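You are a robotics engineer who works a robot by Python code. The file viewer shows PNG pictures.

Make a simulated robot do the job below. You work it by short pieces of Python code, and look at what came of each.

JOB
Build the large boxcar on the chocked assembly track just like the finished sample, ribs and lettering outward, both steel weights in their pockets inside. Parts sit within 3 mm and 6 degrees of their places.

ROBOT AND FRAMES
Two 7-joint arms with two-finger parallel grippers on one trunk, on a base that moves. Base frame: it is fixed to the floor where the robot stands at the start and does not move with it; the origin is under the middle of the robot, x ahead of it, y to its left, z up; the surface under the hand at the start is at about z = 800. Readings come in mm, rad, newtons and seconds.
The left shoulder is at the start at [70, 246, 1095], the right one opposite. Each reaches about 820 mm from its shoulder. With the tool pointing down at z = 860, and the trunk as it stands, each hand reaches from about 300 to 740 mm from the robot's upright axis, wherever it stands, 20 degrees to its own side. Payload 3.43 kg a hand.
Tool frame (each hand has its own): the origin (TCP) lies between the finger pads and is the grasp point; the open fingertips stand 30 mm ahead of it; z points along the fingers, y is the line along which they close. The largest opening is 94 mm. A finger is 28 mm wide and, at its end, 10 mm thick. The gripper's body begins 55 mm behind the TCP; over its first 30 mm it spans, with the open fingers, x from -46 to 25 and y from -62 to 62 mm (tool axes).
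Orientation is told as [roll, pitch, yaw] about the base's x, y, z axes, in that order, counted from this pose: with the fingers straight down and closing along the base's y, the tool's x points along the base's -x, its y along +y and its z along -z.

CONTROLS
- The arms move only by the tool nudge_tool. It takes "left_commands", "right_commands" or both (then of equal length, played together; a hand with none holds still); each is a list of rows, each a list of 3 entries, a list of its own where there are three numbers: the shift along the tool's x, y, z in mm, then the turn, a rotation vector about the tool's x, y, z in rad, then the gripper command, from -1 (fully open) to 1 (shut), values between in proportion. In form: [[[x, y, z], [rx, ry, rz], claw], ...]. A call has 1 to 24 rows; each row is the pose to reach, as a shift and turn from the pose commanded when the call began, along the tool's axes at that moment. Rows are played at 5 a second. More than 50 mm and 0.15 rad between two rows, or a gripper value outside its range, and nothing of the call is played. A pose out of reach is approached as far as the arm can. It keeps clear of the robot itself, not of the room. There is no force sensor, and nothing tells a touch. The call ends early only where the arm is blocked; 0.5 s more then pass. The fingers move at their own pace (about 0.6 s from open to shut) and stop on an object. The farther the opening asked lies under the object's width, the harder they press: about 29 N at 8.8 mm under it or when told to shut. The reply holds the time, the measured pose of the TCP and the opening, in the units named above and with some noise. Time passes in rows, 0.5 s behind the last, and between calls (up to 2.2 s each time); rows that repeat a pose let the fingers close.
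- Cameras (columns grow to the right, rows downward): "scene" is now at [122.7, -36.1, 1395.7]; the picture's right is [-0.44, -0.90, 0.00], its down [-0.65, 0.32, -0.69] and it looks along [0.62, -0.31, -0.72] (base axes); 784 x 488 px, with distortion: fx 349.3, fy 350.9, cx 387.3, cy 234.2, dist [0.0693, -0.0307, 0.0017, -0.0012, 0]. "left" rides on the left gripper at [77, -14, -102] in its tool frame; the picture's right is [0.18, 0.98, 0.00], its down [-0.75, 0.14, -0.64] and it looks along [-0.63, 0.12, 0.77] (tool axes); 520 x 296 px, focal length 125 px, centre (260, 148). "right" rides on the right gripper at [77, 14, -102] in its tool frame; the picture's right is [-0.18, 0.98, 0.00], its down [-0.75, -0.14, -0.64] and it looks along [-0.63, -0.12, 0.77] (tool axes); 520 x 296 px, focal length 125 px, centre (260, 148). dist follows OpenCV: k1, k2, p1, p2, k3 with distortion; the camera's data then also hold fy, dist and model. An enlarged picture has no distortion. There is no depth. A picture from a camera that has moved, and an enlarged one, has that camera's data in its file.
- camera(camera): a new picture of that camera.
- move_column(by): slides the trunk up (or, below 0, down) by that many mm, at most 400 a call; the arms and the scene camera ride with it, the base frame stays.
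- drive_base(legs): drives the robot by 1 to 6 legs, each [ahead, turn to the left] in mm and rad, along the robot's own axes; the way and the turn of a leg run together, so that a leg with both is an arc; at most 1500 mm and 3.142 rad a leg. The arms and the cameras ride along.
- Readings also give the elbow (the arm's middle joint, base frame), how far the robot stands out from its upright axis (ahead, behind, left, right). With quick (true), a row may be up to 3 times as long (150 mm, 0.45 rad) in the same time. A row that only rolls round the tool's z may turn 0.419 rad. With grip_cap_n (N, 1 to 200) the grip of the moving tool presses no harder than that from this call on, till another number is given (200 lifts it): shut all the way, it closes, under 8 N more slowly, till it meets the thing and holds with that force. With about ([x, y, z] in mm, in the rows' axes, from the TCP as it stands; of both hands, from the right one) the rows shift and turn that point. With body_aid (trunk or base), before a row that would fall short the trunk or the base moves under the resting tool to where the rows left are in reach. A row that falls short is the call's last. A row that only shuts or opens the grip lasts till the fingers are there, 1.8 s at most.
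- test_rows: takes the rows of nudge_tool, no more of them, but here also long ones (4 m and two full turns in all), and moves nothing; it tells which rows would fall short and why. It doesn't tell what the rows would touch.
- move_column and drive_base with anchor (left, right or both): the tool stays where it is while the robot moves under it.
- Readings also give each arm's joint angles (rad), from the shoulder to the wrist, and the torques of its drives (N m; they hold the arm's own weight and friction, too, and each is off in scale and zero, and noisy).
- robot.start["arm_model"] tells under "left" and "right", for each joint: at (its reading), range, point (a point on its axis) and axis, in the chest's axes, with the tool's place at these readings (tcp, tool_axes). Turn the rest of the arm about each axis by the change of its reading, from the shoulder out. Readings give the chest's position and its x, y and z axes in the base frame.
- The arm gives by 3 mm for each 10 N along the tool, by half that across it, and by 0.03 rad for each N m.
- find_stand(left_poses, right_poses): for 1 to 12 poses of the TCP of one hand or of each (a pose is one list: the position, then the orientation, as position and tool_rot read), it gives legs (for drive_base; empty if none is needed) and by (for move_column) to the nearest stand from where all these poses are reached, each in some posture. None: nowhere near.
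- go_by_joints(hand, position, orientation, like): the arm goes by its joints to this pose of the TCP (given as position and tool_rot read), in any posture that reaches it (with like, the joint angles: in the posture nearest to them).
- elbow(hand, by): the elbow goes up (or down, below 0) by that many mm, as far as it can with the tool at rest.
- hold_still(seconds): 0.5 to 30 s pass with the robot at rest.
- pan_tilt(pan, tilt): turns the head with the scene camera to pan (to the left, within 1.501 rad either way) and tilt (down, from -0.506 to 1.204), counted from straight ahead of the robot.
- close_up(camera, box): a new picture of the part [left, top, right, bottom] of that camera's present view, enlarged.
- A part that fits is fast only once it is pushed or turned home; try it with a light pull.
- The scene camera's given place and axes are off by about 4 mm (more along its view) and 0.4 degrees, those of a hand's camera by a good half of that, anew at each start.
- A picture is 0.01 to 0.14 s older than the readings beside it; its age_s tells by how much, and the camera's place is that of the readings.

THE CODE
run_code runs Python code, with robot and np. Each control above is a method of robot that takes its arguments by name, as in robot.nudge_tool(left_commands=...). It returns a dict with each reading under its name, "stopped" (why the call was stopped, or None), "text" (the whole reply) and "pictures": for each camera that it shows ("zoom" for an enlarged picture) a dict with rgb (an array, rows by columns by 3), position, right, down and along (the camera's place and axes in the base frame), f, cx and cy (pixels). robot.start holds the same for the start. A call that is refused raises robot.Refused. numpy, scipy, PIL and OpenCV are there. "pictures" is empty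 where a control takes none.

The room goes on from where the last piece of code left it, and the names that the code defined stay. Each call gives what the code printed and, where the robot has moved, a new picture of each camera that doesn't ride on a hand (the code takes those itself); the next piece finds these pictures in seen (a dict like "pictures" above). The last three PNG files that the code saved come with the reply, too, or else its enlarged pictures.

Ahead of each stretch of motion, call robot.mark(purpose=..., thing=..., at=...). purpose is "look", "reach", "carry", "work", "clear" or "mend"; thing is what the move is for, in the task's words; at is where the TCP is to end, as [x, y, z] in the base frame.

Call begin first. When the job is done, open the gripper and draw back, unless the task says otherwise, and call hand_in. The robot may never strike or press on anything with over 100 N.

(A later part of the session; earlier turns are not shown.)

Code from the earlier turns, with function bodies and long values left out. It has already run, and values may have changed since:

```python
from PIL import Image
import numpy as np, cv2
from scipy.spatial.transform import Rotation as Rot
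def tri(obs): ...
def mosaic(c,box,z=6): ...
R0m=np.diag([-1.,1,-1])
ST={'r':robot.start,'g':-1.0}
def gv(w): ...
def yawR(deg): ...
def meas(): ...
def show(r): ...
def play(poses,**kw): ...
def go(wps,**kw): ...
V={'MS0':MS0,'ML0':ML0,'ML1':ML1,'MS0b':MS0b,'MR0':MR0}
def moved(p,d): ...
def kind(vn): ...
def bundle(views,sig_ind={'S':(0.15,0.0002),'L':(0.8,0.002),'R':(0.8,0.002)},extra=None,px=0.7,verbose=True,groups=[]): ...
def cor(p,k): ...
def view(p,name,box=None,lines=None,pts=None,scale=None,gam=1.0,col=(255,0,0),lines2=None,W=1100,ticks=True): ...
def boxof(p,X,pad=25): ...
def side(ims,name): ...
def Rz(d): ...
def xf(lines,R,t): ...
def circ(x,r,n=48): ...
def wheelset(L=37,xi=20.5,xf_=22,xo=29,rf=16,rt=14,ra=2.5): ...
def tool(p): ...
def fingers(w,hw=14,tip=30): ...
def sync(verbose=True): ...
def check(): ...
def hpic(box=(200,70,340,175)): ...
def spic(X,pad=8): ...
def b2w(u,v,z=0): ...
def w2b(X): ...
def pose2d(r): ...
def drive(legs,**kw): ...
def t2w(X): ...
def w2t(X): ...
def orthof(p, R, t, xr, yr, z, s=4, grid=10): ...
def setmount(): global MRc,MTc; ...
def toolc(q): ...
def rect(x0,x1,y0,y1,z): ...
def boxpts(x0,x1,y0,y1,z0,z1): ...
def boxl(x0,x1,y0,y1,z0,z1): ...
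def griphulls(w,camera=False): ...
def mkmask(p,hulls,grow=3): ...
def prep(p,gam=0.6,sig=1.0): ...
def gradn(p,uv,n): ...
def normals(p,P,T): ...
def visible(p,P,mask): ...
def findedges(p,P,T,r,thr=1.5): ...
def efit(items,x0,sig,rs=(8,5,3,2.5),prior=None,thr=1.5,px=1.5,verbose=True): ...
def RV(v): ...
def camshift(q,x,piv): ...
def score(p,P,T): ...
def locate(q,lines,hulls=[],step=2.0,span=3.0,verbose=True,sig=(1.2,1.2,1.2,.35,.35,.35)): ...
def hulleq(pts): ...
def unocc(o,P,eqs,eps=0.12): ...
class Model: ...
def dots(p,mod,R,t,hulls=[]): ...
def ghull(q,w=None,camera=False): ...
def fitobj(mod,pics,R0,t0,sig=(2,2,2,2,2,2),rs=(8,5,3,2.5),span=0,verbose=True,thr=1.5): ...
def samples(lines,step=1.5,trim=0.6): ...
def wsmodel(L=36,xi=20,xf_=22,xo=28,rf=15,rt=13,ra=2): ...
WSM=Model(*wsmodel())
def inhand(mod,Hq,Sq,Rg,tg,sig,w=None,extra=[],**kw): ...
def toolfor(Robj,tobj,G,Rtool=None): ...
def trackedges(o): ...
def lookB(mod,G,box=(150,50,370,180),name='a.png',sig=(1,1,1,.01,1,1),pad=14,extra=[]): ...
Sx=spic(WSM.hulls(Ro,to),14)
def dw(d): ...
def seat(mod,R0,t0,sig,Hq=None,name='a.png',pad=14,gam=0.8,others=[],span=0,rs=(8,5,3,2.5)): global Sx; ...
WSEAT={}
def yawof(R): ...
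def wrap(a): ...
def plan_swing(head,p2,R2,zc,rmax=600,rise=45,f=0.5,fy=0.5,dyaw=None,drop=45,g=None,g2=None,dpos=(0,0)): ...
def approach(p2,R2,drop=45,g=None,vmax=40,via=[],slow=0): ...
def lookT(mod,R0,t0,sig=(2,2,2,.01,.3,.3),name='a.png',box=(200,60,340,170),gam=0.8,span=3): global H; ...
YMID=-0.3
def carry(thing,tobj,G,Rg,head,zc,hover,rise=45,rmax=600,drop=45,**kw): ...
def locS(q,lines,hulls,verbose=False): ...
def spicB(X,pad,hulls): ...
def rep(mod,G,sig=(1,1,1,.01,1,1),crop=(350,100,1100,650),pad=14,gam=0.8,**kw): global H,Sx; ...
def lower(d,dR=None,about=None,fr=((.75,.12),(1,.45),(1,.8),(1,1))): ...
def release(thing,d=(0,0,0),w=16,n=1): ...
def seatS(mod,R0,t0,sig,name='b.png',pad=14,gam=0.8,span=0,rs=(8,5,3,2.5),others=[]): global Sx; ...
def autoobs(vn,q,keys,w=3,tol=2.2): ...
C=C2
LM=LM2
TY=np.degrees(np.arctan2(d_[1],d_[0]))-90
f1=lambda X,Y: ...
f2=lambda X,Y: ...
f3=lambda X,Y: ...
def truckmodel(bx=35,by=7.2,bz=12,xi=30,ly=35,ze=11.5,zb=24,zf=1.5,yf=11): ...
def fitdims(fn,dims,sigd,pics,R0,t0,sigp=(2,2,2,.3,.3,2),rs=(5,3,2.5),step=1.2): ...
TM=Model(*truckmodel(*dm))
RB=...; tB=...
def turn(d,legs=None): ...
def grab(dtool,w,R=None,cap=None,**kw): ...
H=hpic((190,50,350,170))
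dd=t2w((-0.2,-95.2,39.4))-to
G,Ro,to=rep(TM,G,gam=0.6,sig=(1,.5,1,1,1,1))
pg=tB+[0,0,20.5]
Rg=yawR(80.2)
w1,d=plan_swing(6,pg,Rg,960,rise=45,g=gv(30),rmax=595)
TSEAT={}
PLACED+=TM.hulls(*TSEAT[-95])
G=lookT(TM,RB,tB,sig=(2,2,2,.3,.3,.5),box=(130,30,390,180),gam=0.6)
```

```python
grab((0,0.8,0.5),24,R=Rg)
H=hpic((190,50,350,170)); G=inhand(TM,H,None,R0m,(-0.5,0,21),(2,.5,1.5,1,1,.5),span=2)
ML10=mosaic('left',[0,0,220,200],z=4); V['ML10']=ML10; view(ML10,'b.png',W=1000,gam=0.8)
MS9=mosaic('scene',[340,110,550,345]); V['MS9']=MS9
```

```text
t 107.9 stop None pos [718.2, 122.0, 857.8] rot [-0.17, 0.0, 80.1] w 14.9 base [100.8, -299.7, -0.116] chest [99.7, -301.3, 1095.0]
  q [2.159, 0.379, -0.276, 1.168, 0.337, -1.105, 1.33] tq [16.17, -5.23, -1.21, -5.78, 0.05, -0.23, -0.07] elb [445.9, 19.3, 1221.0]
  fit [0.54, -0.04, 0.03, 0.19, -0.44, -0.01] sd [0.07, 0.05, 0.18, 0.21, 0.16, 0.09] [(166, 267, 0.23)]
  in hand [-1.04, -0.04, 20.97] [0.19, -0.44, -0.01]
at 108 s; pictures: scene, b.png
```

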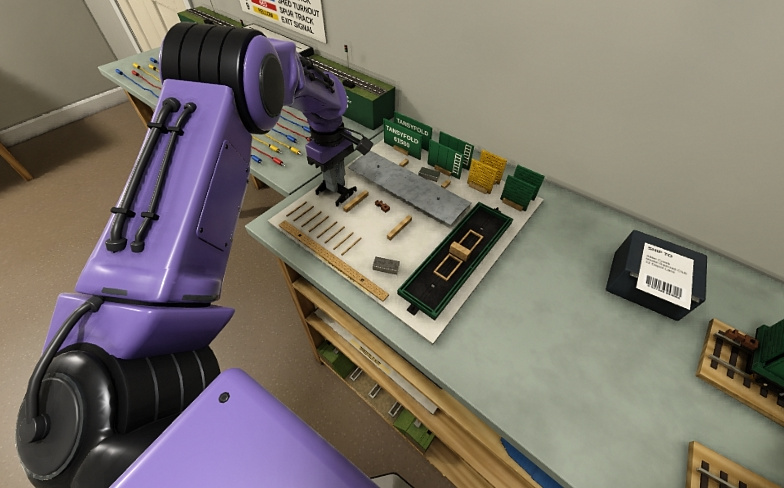

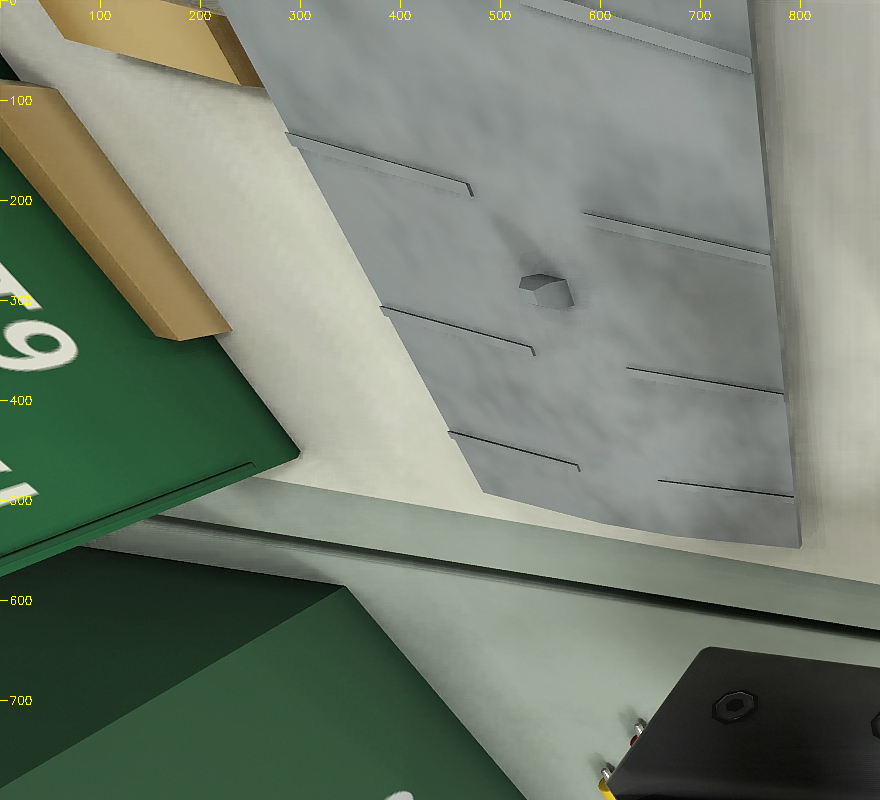

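```python
pg=carry('second truck frame',t2w((0,95,39)),G,yawR(TY),-63,955,10,rmax=585)
approach(pg+dw((-0.3,0.3,22)),yawR(TY),drop=30,slow=3)
G,Ro,to=rep(TM,G,sig=(1.5,.5,1.5,1,1,1),gam=0.6)
```

```text
robot frame: from [562.8 494.3 856.8] mid [478.6 336.4 955. ] to [472.8 233.7 876.7] yaw 87 by -17 turn -68.3
t 110.0 stop None pos [616.3, -22.2, 954.9] rot [-0.11, 0.0, 71.51] w 14.9 base [100.7, -299.7, -0.116] chest [99.8, -301.3, 1095.4]
  q [2.709, 0.072, -0.215, 1.861, 0.297, -0.986, 1.386] tq [12.83, -3.71, -1.05, -5.27, -0.03, -0.15, -0.09] elb [347.1, -58.4, 1345.5]
t 113.6 stop None pos [556.6, -668.3, 956.9] rot [0.0, 0.0, 4.47] w 14.9 base [101.2, -304.6, -1.29] chest [99.6, -301.6, 1095.4]
  q [2.71, 0.072, -0.215, 1.861, 0.297, -0.986, 1.386] tq [11.88, -2.88, -1.54, -5.77, -0.03, -0.11, -0.12] elb [420.8, -436.7, 1345.1]
  bench u,v [ 160.6 -274. ] heading -61.85
  reading - aim [1.5 0.2 1.9]
t 115.5 stop None pos [446.2, -698.5, 897.6] rot [-0.06, -0.17, -4.98] w 14.9 base [101.2, -304.6, -1.288] chest [99.6, -301.6, 1095.4]
  q [2.604, -0.089, 0.014, 1.922, 0.311, -0.791, 1.386] tq [13.0, -0.45, -1.52, -4.28, 0.04, -0.12, -0.06] elb [381.4, -474.0, 1326.6]
  fit [-0.87, 0.42, -0.8, -0.02, 0.0, 0.18] sd [0.17, 0.12, 0.04, 0.03, 0.06, 0.02] [(1019, 1038, 0.11)]
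tool [-0.5 94.1 79.8] tilt [-0.09, -0.18, 0.02] reading off [-0.9  0.4 -0.8] vs aim [ 0.8 -1.3 -2.2]
  fit [0.11, -0.02, -0.08, 0.29, 0.28, -0.06] sd [0.06, 0.05, 0.12, 0.19, 0.12, 0.08] [(157, 268, 0.4), (227, 318, 0.43)]
  in hand [-1.15, -0.06, 21.05] [0.29, 0.28, -0.06]
PART [0.75, 94.03, 58.75] [0.39, -0.33, -0.05]
at 115 s; pictures: scene, a.png
```

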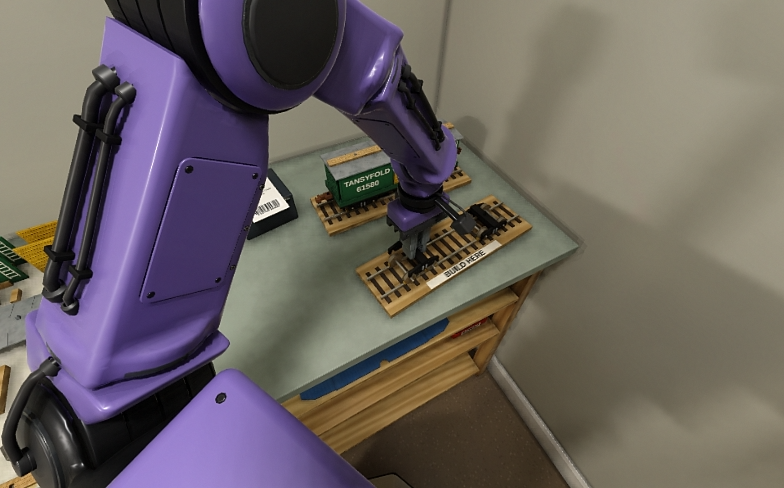

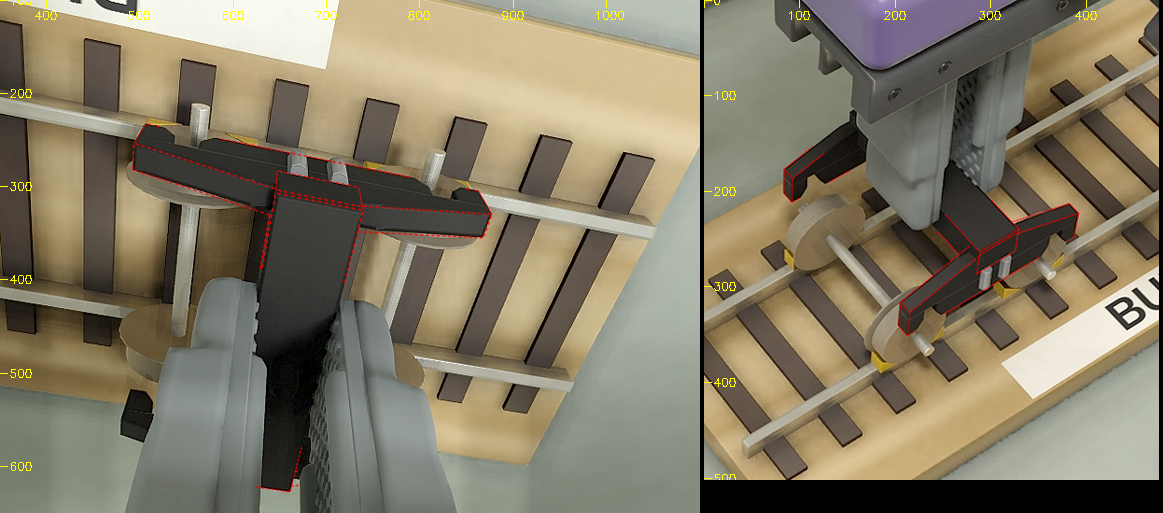

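```python
dd=t2w((-0.1,95,39.3))-to; dd[:2]*=0.85
lower(dd,fr=((.8,.08),(1,.3),(1,.6),(1,.82),(1,.95),(1,1)))
G,Ro,to=rep(TM,G,gam=0.6,sig=(1,.5,1,1,1,1))
for k in ['rimNL','rimNR','rimFR','hdNL','hdNR','hdFL','hdFR','pkNL','pkNR','pkFL','p2FL','p2FR']: print(k,w2b(LM[k]))
fo=np.mean([LM[k] for k in ['hdNL','hdNR','hdFL','hdFR']],axis=0); fo[2]=LM['trNL'][2]
d_=LM['rimFR']-LM['rimNR']; fa=np.degrees(np.arctan2(d_[1],d_[0]))+90; print(fo,fa)
zr=LM['rimNL'][2]-fo[2]; print(zr)
im=np.vstack([orthof(C[k],Rz(fa),fo,(-48,48),(-175,175),zr,5) for k in ('MS2','MS5','ML0')])
Image.fromarray((255*(im/255.)**0.6).astype(np.uint8)).save('b.png')
```

```text
t 117.0 stop None pos [447.8, -698.0, 879.5] rot [0.11, -0.06, -4.98] w 14.9 base [101.2, -304.6, -1.288] chest [99.8, -301.8, 1095.4]
  q [2.557, -0.087, 0.012, 1.92, 0.302, -0.742, 1.367] tq [13.05, 0.2, -1.74, -4.2, 0.02, -0.17, -0.12] elb [382.5, -483.3, 1319.9]
  fit [-0.05, 0.73, -1.09, 0.01, 0.01, -0.0] sd [0.14, 0.1, 0.04, 0.03, 0.05, 0.02] [(953, 970, 0.1)]
tool [-0.5 95.  61.3] tilt [0.0, 0.05, 0.06] reading off [-0.1  0.8 -1.1] vs aim [ 1.4 -1.3 -1.2]
  fit [0.03, -0.06, -0.04, 1.47, 0.75, 0.13] sd [0.06, 0.05, 0.14, 0.19, 0.15, 0.08] [(158, 268, 0.46), (206, 315, 0.49)]
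  in hand [-1.18, -0.12, 21.09] [1.47, 0.75, 0.13]
PART [0.62, 94.91, 40.24] [1.95, 0.64, 0.14]
rimNL [550.7 -18.4 826.7]
rimNR [ 551.1 -104.   826.7]
rimFR [ 854.5 -102.   826.7]
hdNL [695.2 -40.3 837.9]
hdNR [695.6 -80.3 837.9]
hdFL [709.3 -40.2 837.9]
hdFR [709.5 -80.1 837.9]
pkNL [631.5 -44.7 820.8]
pkNR [632.  -76.7 820.9]
pkFL [689.6 -44.4 820.8]
p2FL [773.5 -43.7 820.8]
p2FR [773.4 -75.7 820.9]
[ 674.2 -206.1  811.6] 78.27260928327503
15.096094885146726
at 117 s; pictures: scene, a.png, b.png
```

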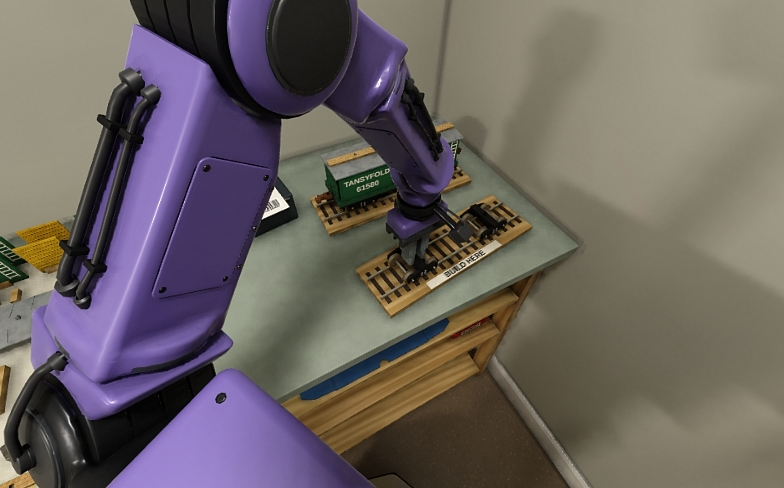

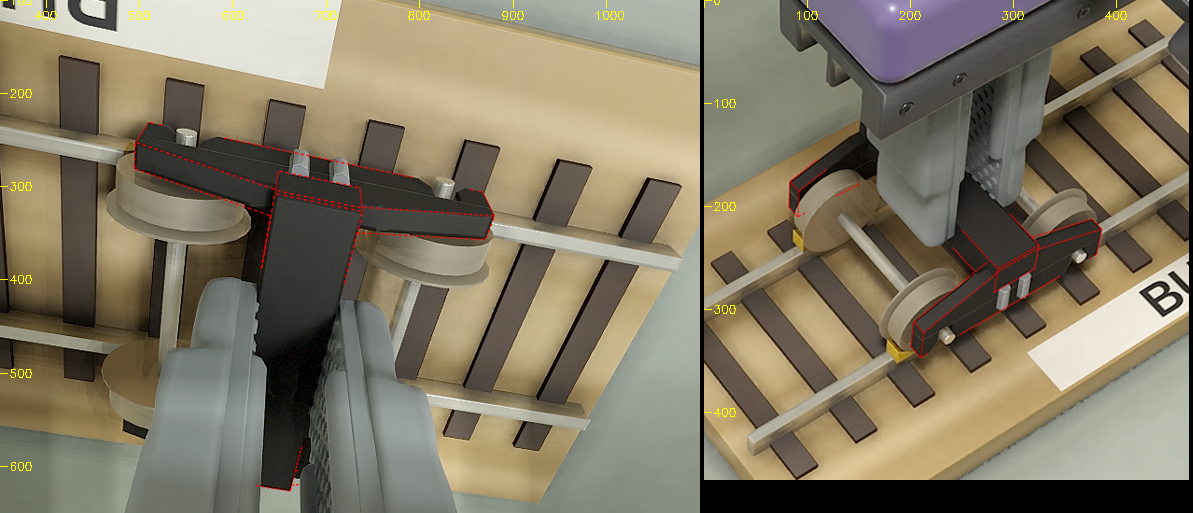

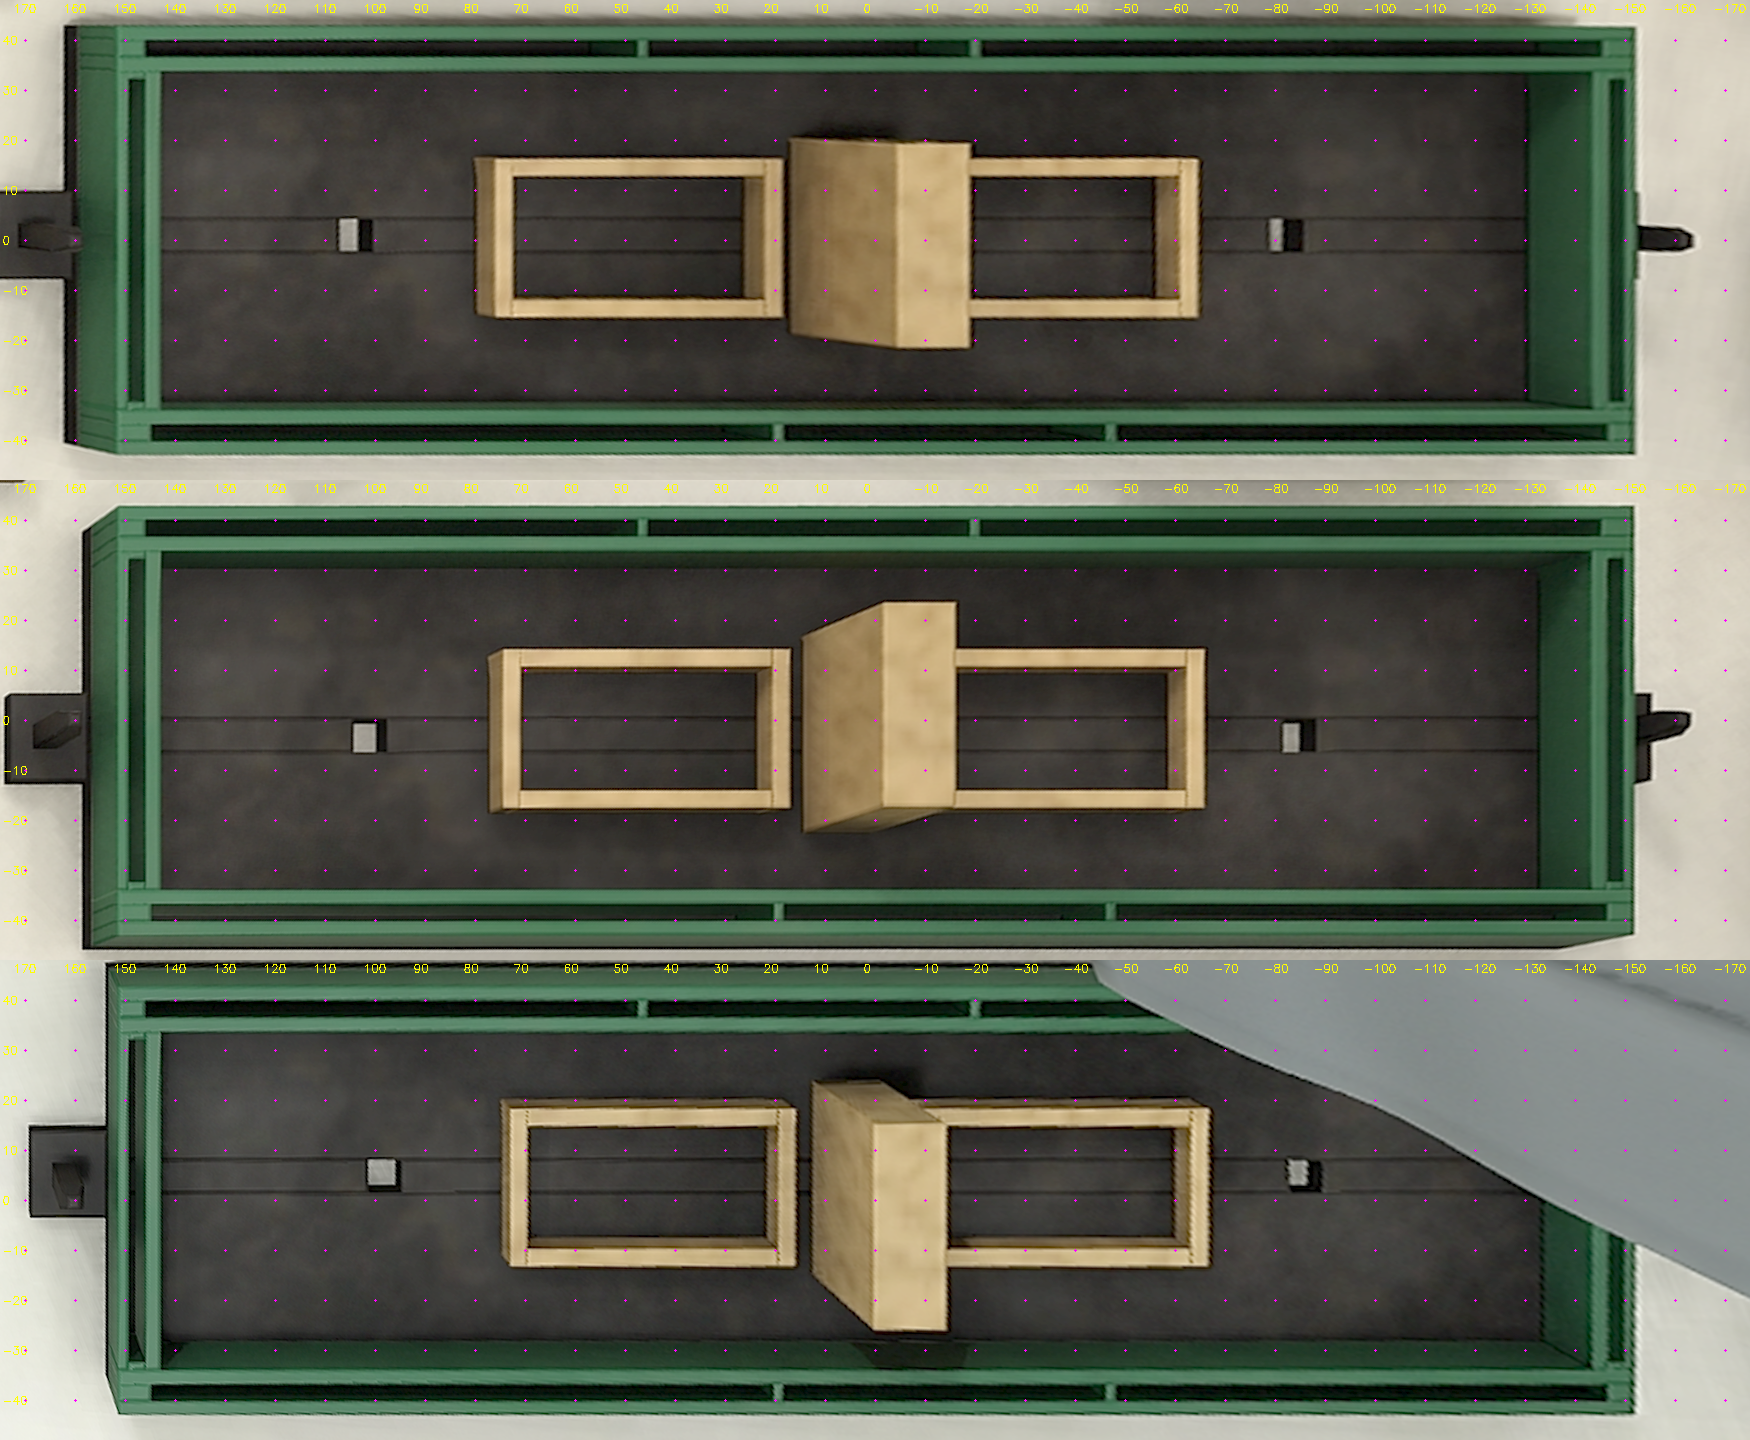

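```python
side([view(H,None,(480,190,900,380),W=1000,gam=0.5),view(Sx,None,(200,230,420,390),W=700,gam=0.5)],'a.png')
for y in (69,121):
    R_,t_=fitobj(WSM,[(H,ghull(H)+TM.hulls(Ro,to)),(Sx,ghull(H,None,True)+TM.hulls(Ro,to))],*WSEAT[y],sig=(1,1,1,.01,1,1),rs=(4,3,2.5))
    print(y,np.round(w2t(t_),2).tolist(),np.round(np.degrees(Rot.from_matrix(Rz(-TY)@R_).as_euler('xyz')),2).tolist())
```

```text
fit [0.42, 0.3, -0.07, -0.0, -0.28, 0.05] sd [0.17, 0.1, 0.32, 0.01, 0.32, 0.16] [(76, 85, 0.32), (40, 47, 0.28)]
69 [0.09, 69.01, 21.0] [-0.0, -0.11, -0.03]
  fit [0.19, -0.19, 0.13, -0.0, -0.13, 0.12] sd [0.1, 0.1, 0.2, 0.01, 0.21, 0.2] [(54, 64, 0.47), (89, 106, 0.35)]
121 [-0.49, 121.04, 21.01] [0.0, -0.05, 0.09]
at 117 s; pictures: a.png
```

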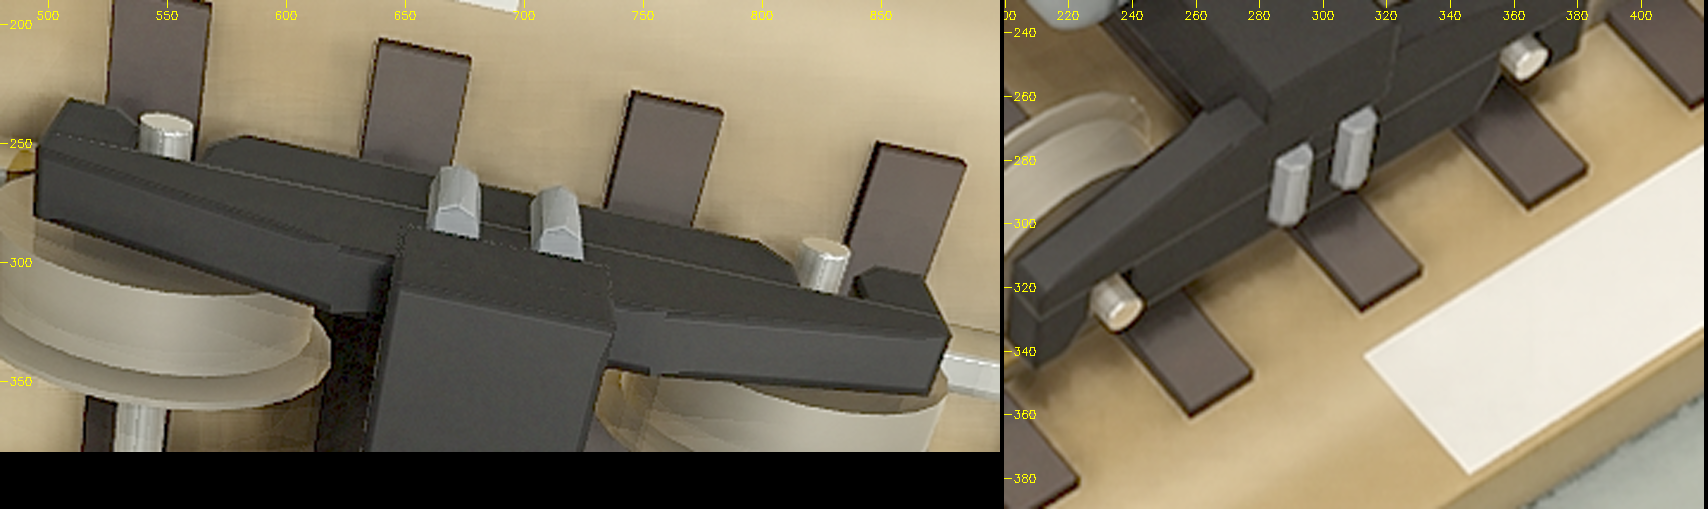

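```python
p=ST['cp']+dw((-0.7,0,-1.1))
play([(p,ST['cR'],1)])
G,Ro,to=rep(TM,G,gam=0.6,sig=(1,.5,1,1,1,1))
def floormodel(W=42.75,L=151.7,zr=15,zf=3,xo=40,xi=36.7,xw=33.8,yo=149.3,yi=146,yw=143,ye=145.5,xe=32.3,hz=26.2,pz=9.2,px=16,p0=13,p1=71,pw=3.2):
    ln=[rect(-W,W,-L,L,zr),rect(-xw,xw,-yw,yw,zr),rect(-W,W,-L,L,0)]+[[(a*W,b*L,0),(a*W,b*L,zr)] for a in (-1,1) for b in (-1,1)]
    so=[boxpts(-W,W,-L,L,0,zf),boxpts(-20,20,-7,7,0,hz)]
    ln+=boxl(-20,20,-7,7,zf,hz)[1:]
    for s in (-1,1):
        so+=[boxpts(s*xw,s*W,-L,L,0,zr),boxpts(-W,W,s*yw,s*L,0,zr),boxpts(-9,9,s*L,s*167,0,3)]
        for a,b in ((ye,47.5),(45.5,-19),(-21,-ye)): ln.append(rect(s*xi,s*xo,s*a,s*b,zr))
        ln.append(rect(-xe,xe,s*yi,s*yo,zr))
        ln+=[rect(-px,px,s*p0,s*p1,pz),rect(-px+pw,px-pw,s*(p0+pw),s*(p1-pw),pz)]
        so+=[boxpts(a*px,a*(px-pw),s*p0,s*p1,0,pz) for a in (-1,1)]+[boxpts(-px,px,s*p0,s*(p0+pw),0,pz),boxpts(-px,px,s*p1,s*(p1-pw),0,pz)]
    return ln,so
d0=[42.75,151.7,15,3,40,36.7,33.8,149.3,146,143,145.5,32.3,26.2,9.2,16,13,71,3.2]
RF,tF,fd=fitdims(floormodel,d0,[.5,.5,.5,.5]+[.5]*14,[(C['MS2'],[]),(C['MS5'],[]),(C['ML0'],ghull(C['ML0'],94)),(C['ML1'],ghull(C['ML1'],40))],Rz(fa),fo,sigp=(1,1,.3,.1,.1,.5),rs=(3,2.5,2),step=2)
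print(tF,np.degrees(Rot.from_matrix(RF).as_euler('xyz')).round(2).tolist())
for nm,o_ in dict(hole1=[(C['MS2'],(1259,747)),(C['ML0'],(252,411)),(C['MS5'],(985,1105))],peg=[(C['MS2'],(1297,873)),(C['ML0'],(236,223)),(C['MS5'],(861,1215))],tabL=[(C['MS2'],(1274,913)),(C['ML0'],(280,215)),(C['MS5'],(822,1242))],tabR=[(C['MS2'],(1325,904)),(C['ML0'],(229,191)),(C['MS5'],(867,1274))],peg2=[(C['MS2'],(1148,292)),(C['MS5'],(1382,647))]).items():
    X,e=tri(o_); print(nm,(X-tF)@RF,e)
```

```text
t 117.5 stop None pos [447.3, -697.8, 879.2] rot [0.0, -0.17, -4.98] w 14.9 base [101.2, -304.6, -1.288] chest [99.6, -301.5, 1095.4]
  q [2.557, -0.089, 0.012, 1.922, 0.302, -0.738, 1.365] tq [11.99, -0.1, -1.9, -3.88, -0.07, -0.2, -0.08] elb [382.7, -484.2, 1319.2]
  fit [0.06, 1.02, -1.39, 0.04, -0.04, 0.11] sd [0.14, 0.1, 0.04, 0.03, 0.05, 0.02] [(950, 968, 0.1)]
tool [-0.9 95.  61. ] tilt [-0.11, -0.03, 0.04] reading off [ 0.1  1.1 -1.4] vs aim [ 1.8 -1.3 -0.4]
  fit [0.02, -0.01, 0.01, 0.11, 0.06, 0.0] sd [0.06, 0.05, 0.13, 0.19, 0.15, 0.08] [(161, 269, 0.49), (204, 315, 0.45)]
  in hand [-1.19, -0.13, 21.08] [0.11, 0.06, 0.0]
PART [0.32, 94.83, 39.96] [1.95, 0.62, 0.12]
  fit [0.02, 0.03, 0.31, -0.05, -0.06, 0.01, 42.85, 151.42, 15.03, 3.0, 40.17, 36.64, 33.98, 149.5, 145.9, 143.09, 146.03, 32.34, 26.01, 9.02, 16.0, 12.91, 70.8, 3.47] sd [0.01, 0.03, 0.07, 0.02, 0.03, 0.01, 0.02, 0.05, 0.07, 0.5, 0.02, 0.02, 0.02, 0.06, 0.06, 0.06, 0.16, 0.11, 0.11, 0.08, 0.03, 0.08, 0.06, 0.04] [(1891, 2063, 0.12), (1944, 2069, 0.11), (1536, 1553, 0.12), (843, 861, 0.12)]
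[ 674.2 -206.1  811.9] [-0.05, -0.06, 78.28]
hole1 [-0.1 94.3  3.2] [0.55, 0.82, 0.31]
peg [  0.3 160.6  17.7] [1.97, 0.41, 1.92]
tabL [  9.  167.    3.7] [0.78, 0.75, 0.15]
tabR [ -8.4 167.1   4. ] [0.47, 0.32, 0.35]
peg2 [  -0.5 -159.4   17.4] [0.18, 0.18]
at 118 s; pictures: scene, a.png
```

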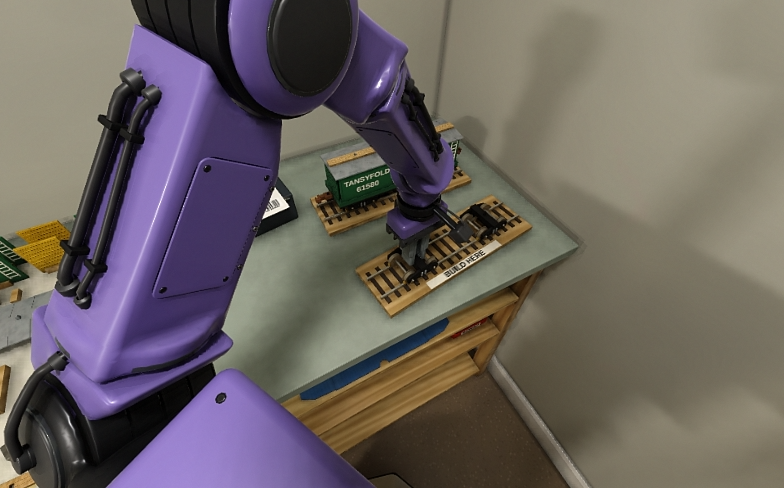

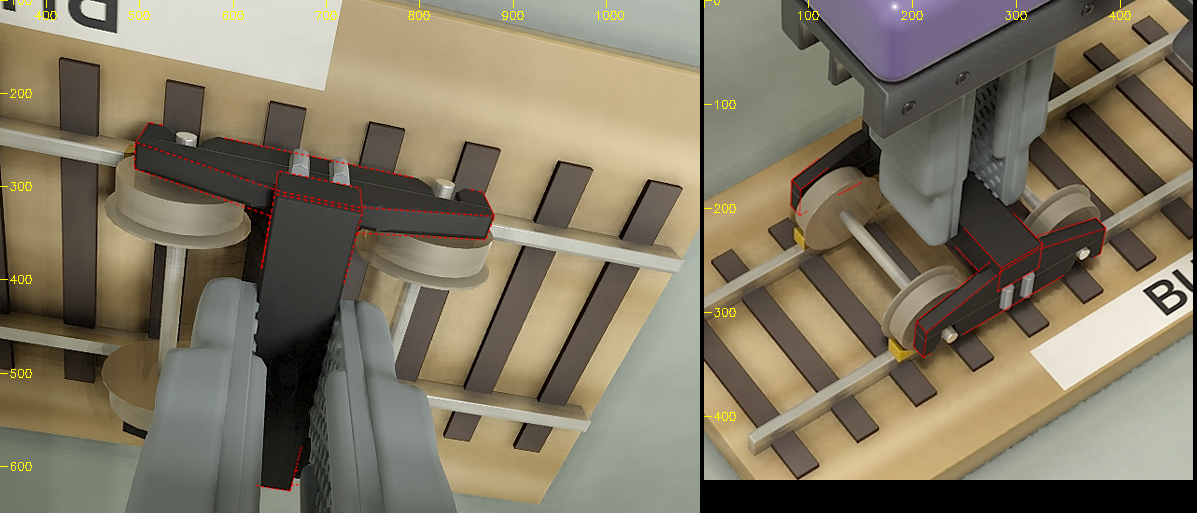

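```python
fd[3]=3.5; FM=Model(*floormodel(*fd),step=2.0); tF[2]=811.8
release('second truck frame',w=26)
pg=tF+[0,0,26+15.5]; Rg=yawR(78.28)
w1,d=plan_swing(-11,pg,Rg,945,rise=45,g=gv(28),rmax=580)
robot.mark(purpose='reach',thing='car floor',at=pg.tolist())
go(w1,blend=0.8)
TSEAT[95]=seatS(TM,Rz(TY),t2w((0,95,39)),(2,2,.7,1.5,1.5,2),gam=0.6,others=WSM.hulls(*WSEAT[121])[1:])
H=lookB(None,None,extra=TM.hulls(*TSEAT[95]))
TSEAT[95]=seat(TM,*TSEAT[95],(2,2,1,1.5,1.5,2),H,gam=0.6,rs=(5,3,2.5))
```

```text
t 118.1 stop None pos [446.0, -696.3, 876.7] rot [0.0, -0.17, -4.98] w 25.6 base [101.2, -304.6, -1.288] chest [99.6, -301.6, 1095.3]
  q [2.557, -0.091, 0.014, 1.925, 0.302, -0.731, 1.365] tq [12.62, 0.08, -1.52, -4.37, 0.08, -0.29, -0.05] elb [379.0, -484.0, 1315.4]
robot frame: from [475.5 223.  878.2] mid [483.3 268.1 945. ] to [491.  313.3 853.3] yaw 69 by 32 turn 50.8
t 120.0 stop None pos [491.4, -691.8, 943.6] rot [-0.06, 0.29, 11.17] w 27.8 base [101.2, -304.6, -1.288] chest [99.6, -301.6, 1095.4]
  q [2.688, -0.072, -0.106, 1.89, 0.408, -0.944, 1.562] tq [12.08, -1.52, -1.83, -5.33, 0.06, -0.22, -0.06] elb [379.6, -452.1, 1344.5]
  fit [0.22, -0.16, -0.23, 0.47, 0.12, 0.22] sd [0.3, 0.29, 0.56, 0.25, 0.25, 0.18] [(317, 460, 0.5)]
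SEAT [0.22, 94.84, 38.77] [0.47, 0.12, 0.22]
  fit [-0.85, 0.86, 0.24, -0.15, -0.26, 0.07] sd [0.42, 0.38, 0.13, 0.1, 0.11, 0.03] [(549, 570, 0.15)]
tool [ 42.3 104.9 126.7] tilt [-0.35, 0.01, 16.2] reading off [-0.4  0.6  0.2] vs aim [ 0.1 -0.3 -1.6]
  fit [0.04, 0.12, 0.34, -0.18, 0.4, -0.23] sd [0.05, 0.04, 0.09, 0.18, 0.14, 0.07] [(317, 554, 0.58), (288, 402, 0.53)]
SEAT [0.26, 94.96, 39.11] [0.29, 0.53, -0.01]
at 120 s; pictures: scene, b.png, a.png
```

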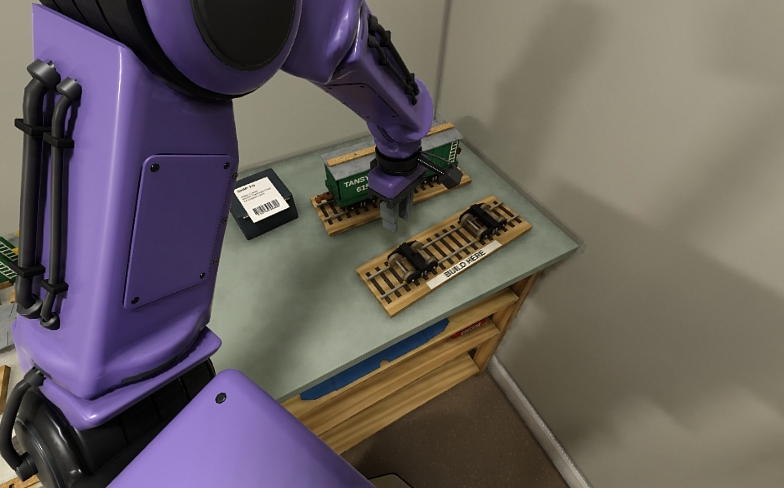

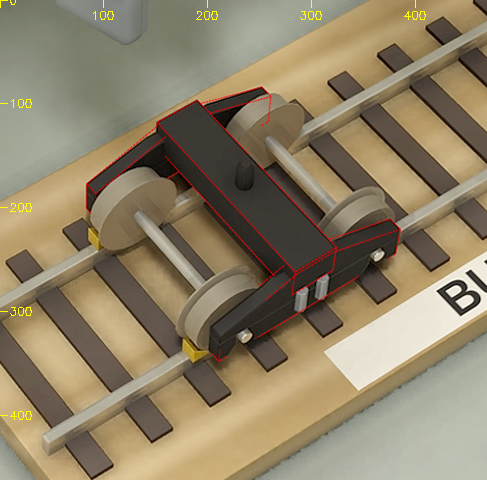

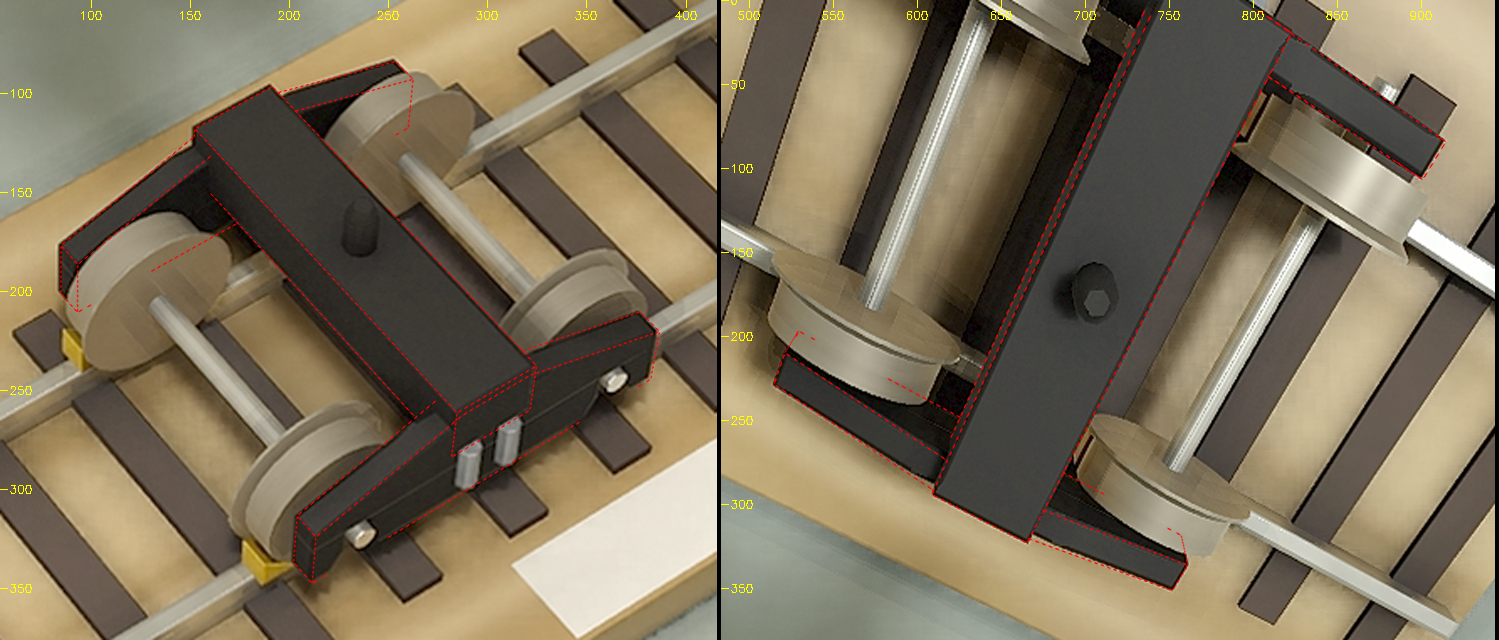

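```python
PLACED+=TM.hulls(*TSEAT[95])
turn(d)
approach(pg+b2w(-0.5,0.5,0.5),Rg,g=gv(28),slow=3)
G=lookT(FM,RF,tF,sig=(2,2,2,.4,.4,.4),box=(90,40,430,190),gam=0.6)
view(H,'a.png',None,dots(H,FM,H['R']@G[0],H['t']+H['R']@G[1],ghull(H)),W=1400,gam=0.7);
```

```text
t 122.8 stop None pos [648.9, -251.6, 943.6] rot [-0.17, 0.23, 61.25] w 27.8 base [97.7, -302.6, -0.421] chest [99.5, -301.9, 1095.4]
  q [2.69, -0.073, -0.106, 1.892, 0.41, -0.944, 1.56] tq [11.93, -0.32, -1.94, -5.27, -0.02, -0.27, -0.12] elb [394.8, -184.1, 1343.5]
  bench u,v [ 160.6 -274.3] heading -11.75
  reading - aim [-1.   0.5 -1.4]
t 124.6 stop None pos [674.7, -205.5, 853.9] rot [0.0, -0.11, 78.04] w 27.8 base [97.7, -302.6, -0.421] chest [99.8, -301.4, 1095.4]
  q [2.436, -0.016, -0.216, 1.84, 0.443, -0.73, 1.606] tq [13.76, -2.32, -2.18, -3.72, 0.02, -0.12, -0.12] elb [459.5, -188.2, 1296.2]
  fit [0.08, -1.93, -0.11, 0.17, 0.06, -0.04] sd [0.02, 0.03, 0.02, 0.01, 0.03, 0.01] [(1523, 1701, 0.21)]
part in tool [-0.31, 1.11, 41.9] yaw off -0.04 tool vs aim [ 3.3 -1.5 -0.2] [0.07, -0.13, 78.09]
at 125 s; pictures: scene, a.png
```

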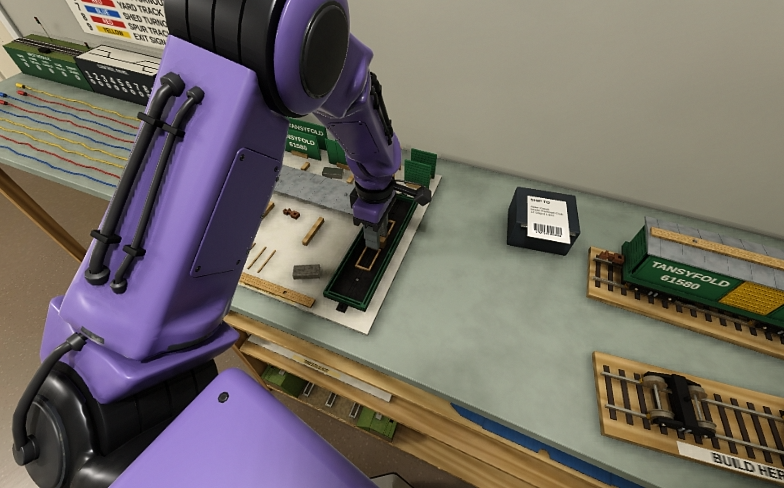

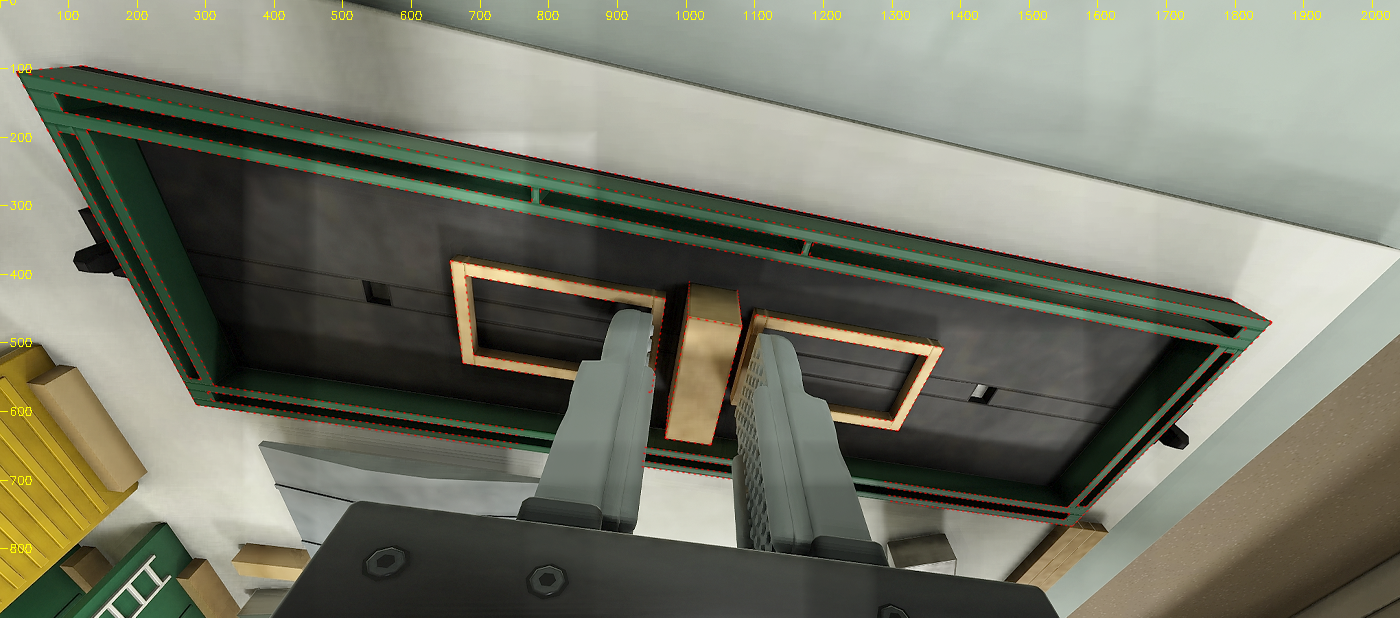

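```python
grab((0,1.0,0.3),22,R=Rg)
H=hpic((90,40,430,190)); G=inhand(FM,H,None,R0m,(-0.3,0,41.6),(2,1,1.5,1,1,.7),span=2)
pg=t2w((0.25,0,39))-yawR(TY)@G[1]
w1,d=plan_swing(-70,pg,yawR(TY),1015,rise=60,rmax=580)
robot.mark(purpose='carry',thing='car floor',at=pg.tolist())
go(w1,blend=0.8,vmax=35)
H=hpic((60,40,430,215)); G=inhand(FM,H,None,G[0],G[1],(2,1,1.5,1,1,.7))
view(H,'a.png',W=1500,gam=0.8);
```

```text
t 125.2 stop None pos [674.4, -205.8, 854.0] rot [0.0, -0.23, 78.04] w 13.7 base [97.7, -302.6, -0.421] chest [99.9, -301.5, 1095.4]
  q [2.438, -0.017, -0.215, 1.843, 0.443, -0.726, 1.606] tq [13.76, -2.29, -2.29, -3.73, 0.06, -0.27, -0.12] elb [459.5, -188.2, 1296.2]
  fit [0.2, -0.04, -0.07, 0.05, 0.13, 0.07] sd [0.02, 0.04, 0.02, 0.02, 0.03, 0.01] [(1516, 1684, 0.2)]
  in hand [-0.5, -0.04, 41.67] [0.05, 0.13, 0.07]
robot frame: from [484.8 320.1 853.5] mid [ 502.   290.5 1015. ] to [533.4 269.  897.4] yaw 102 by -25 turn -58.2
t 127.1 stop None pos [677.4, -241.2, 1015.5] rot [0.11, -0.11, 65.83] w 13.7 base [97.7, -302.6, -0.421] chest [99.9, -301.5, 1095.4]
  q [2.752, -0.07, -0.171, 1.744, 0.482, -1.211, 1.689] tq [13.68, -1.1, -2.21, -6.64, 0.04, -0.22, -0.12] elb [378.7, -175.6, 1350.5]
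  fit [-0.01, 0.0, 0.01, 0.01, 0.0, -0.03] sd [0.02, 0.04, 0.02, 0.02, 0.03, 0.01] [(1535, 1684, 0.21)]
  in hand [-0.49, -0.03, 41.66] [0.01, 0.0, -0.03]
at 127 s; pictures: scene, a.png
```

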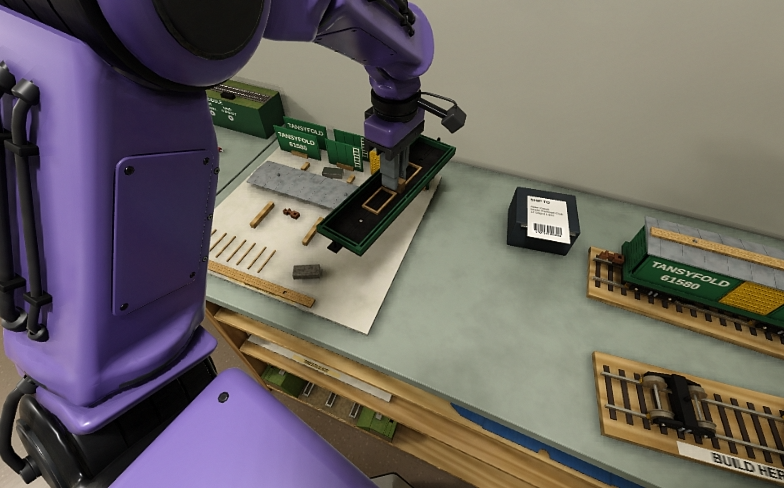

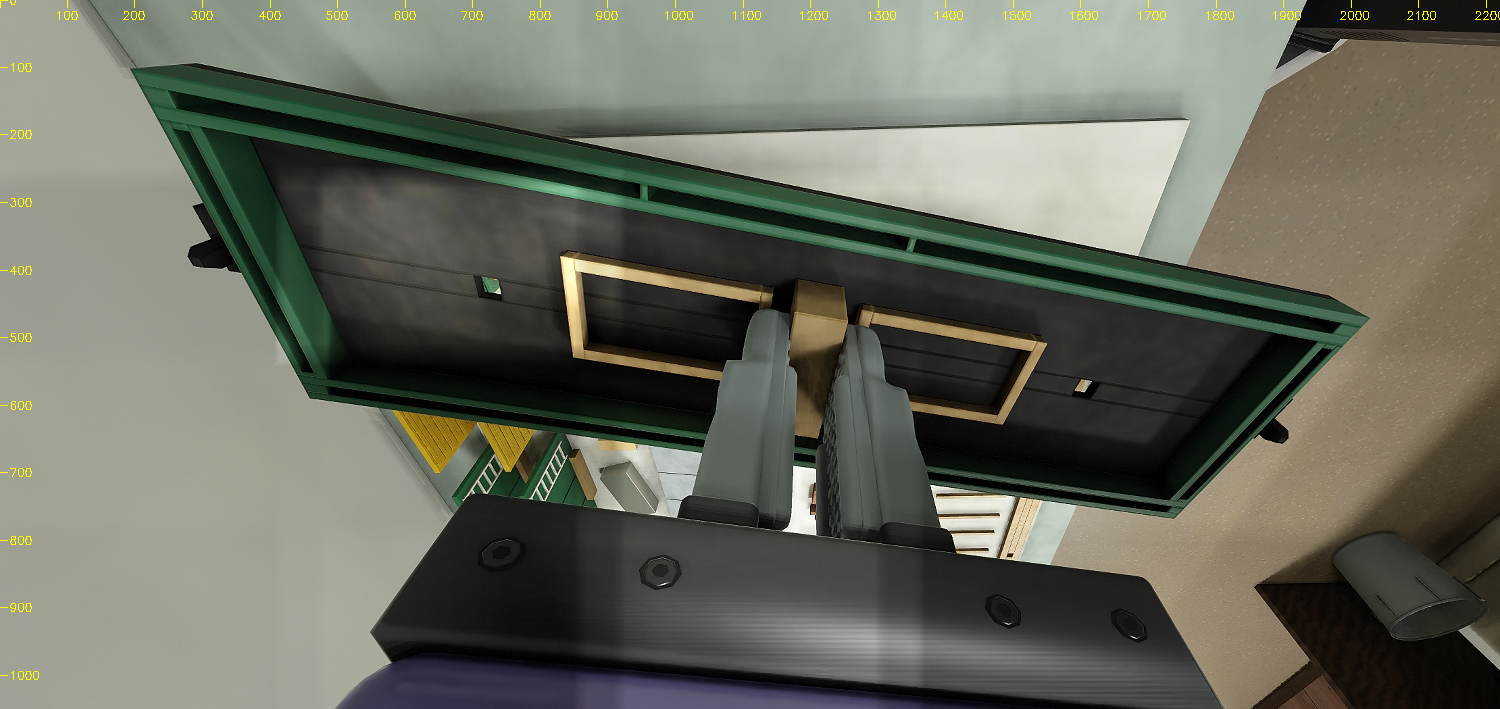

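```python
turn(d)
approach(pg+dw((-0.3,0.5,17)),yawR(TY),drop=45,slow=3,vmax=35)
def repF(mod,G,box=(90,20,430,190),sig=(1,1,1,.5,.5,.5),gam=0.7,pad=14,W=1100):
    global H,Sx
    H=lookB(mod,G,box=box)
    G=inhand(mod,H,None,G[0],G[1],sig)
    Ro,to=H['R']@G[0],H['t']+H['R']@G[1]
    print('PART (hand cam)',np.round(w2t(to),2).tolist(),np.round(np.degrees(Rot.from_matrix(Rz(-TY)@Ro).as_euler('xyz')),2).tolist())
    Sx=spicB(mod.hulls(Ro,to),pad,mod.hulls(Ro,to)+ghull(H,None,True))
    R2,t2=fitobj(mod,[(Sx,ghull(H,None,True)),(H,ghull(H))],Ro,to,sig=sig,rs=(4,3,2.5))
    print('PART (both)',np.round(w2t(t2),2).tolist(),np.round(np.degrees(Rot.from_matrix(Rz(-TY)@R2).as_euler('xyz')),2).tolist())
    side([view(H,None,None,None,lines2=None,W=W,gam=gam),view(Sx,None,None,dots(Sx,mod,R2,t2,ghull(H,None,True)),W=800,gam=gam)],'a.png')
    return G,R2,t2
G,Ro,to=repF(FM,G)
for y in (-95,95): print('hole',w2t(to+Ro@[0,y,0]).round(2).tolist())
```

```text
t 130.3 stop None pos [454.5, -761.8, 1014.4] rot [0.17, -0.11, 7.45] w 13.7 base [99.5, -301.1, -1.435] chest [99.9, -301.8, 1095.4]
  q [2.751, -0.072, -0.171, 1.742, 0.483, -1.213, 1.691] tq [12.81, -1.89, -2.06, -6.67, 0.12, -0.29, -0.03] elb [356.6, -474.1, 1352.4]
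  bench u,v [ 160.9 -274.2] heading -70.22
  reading - aim [-0.4 -1.3 -0.6]
t 132.3 stop None pos [439.5, -791.6, 916.1] rot [0.11, 0.06, -5.1] w 13.7 base [99.5, -301.1, -1.435] chest [99.9, -301.9, 1095.4]
  q [2.499, -0.047, -0.103, 1.684, 0.389, -0.963, 1.459] tq [15.19, -1.36, -1.9, -5.35, 0.02, -0.12, -0.11] elb [370.7, -534.6, 1309.5]
  fit [0.32, -0.08, -0.15, -0.04, 0.07, 0.05] sd [0.67, 0.15, 0.15, 0.03, 0.2, 0.01] [(568, 617, 0.12)]
tool [-0.3  1.6 96.9] tilt [0.02, 0.05, 0.01] reading off [ 0.2 -0.1 -0.1] vs aim [ 0.3  1.  -0.8]
  fit [-0.02, 0.02, -0.01, -0.01, 0.02, -0.07] sd [0.02, 0.04, 0.02, 0.02, 0.03, 0.01] [(1586, 1683, 0.22)]
  in hand [-0.47, -0.02, 41.67] [-0.01, 0.02, -0.07]
PART (hand cam) [0.1, 1.56, 55.19] [0.07, 0.2, -0.01]
  fit [0.02, 0.45, 0.01, -0.16, -0.09, -0.06] sd [0.02, 0.03, 0.02, 0.01, 0.03, 0.01] [(1245, 1306, 0.29), (1465, 1682, 0.26)]
PART (both) [0.12, 2.01, 55.19] [-0.09, 0.11, -0.07]
hole [0.0, -92.99, 55.35]
hole [0.24, 97.01, 55.04]
at 132 s; pictures: scene, a.png
```

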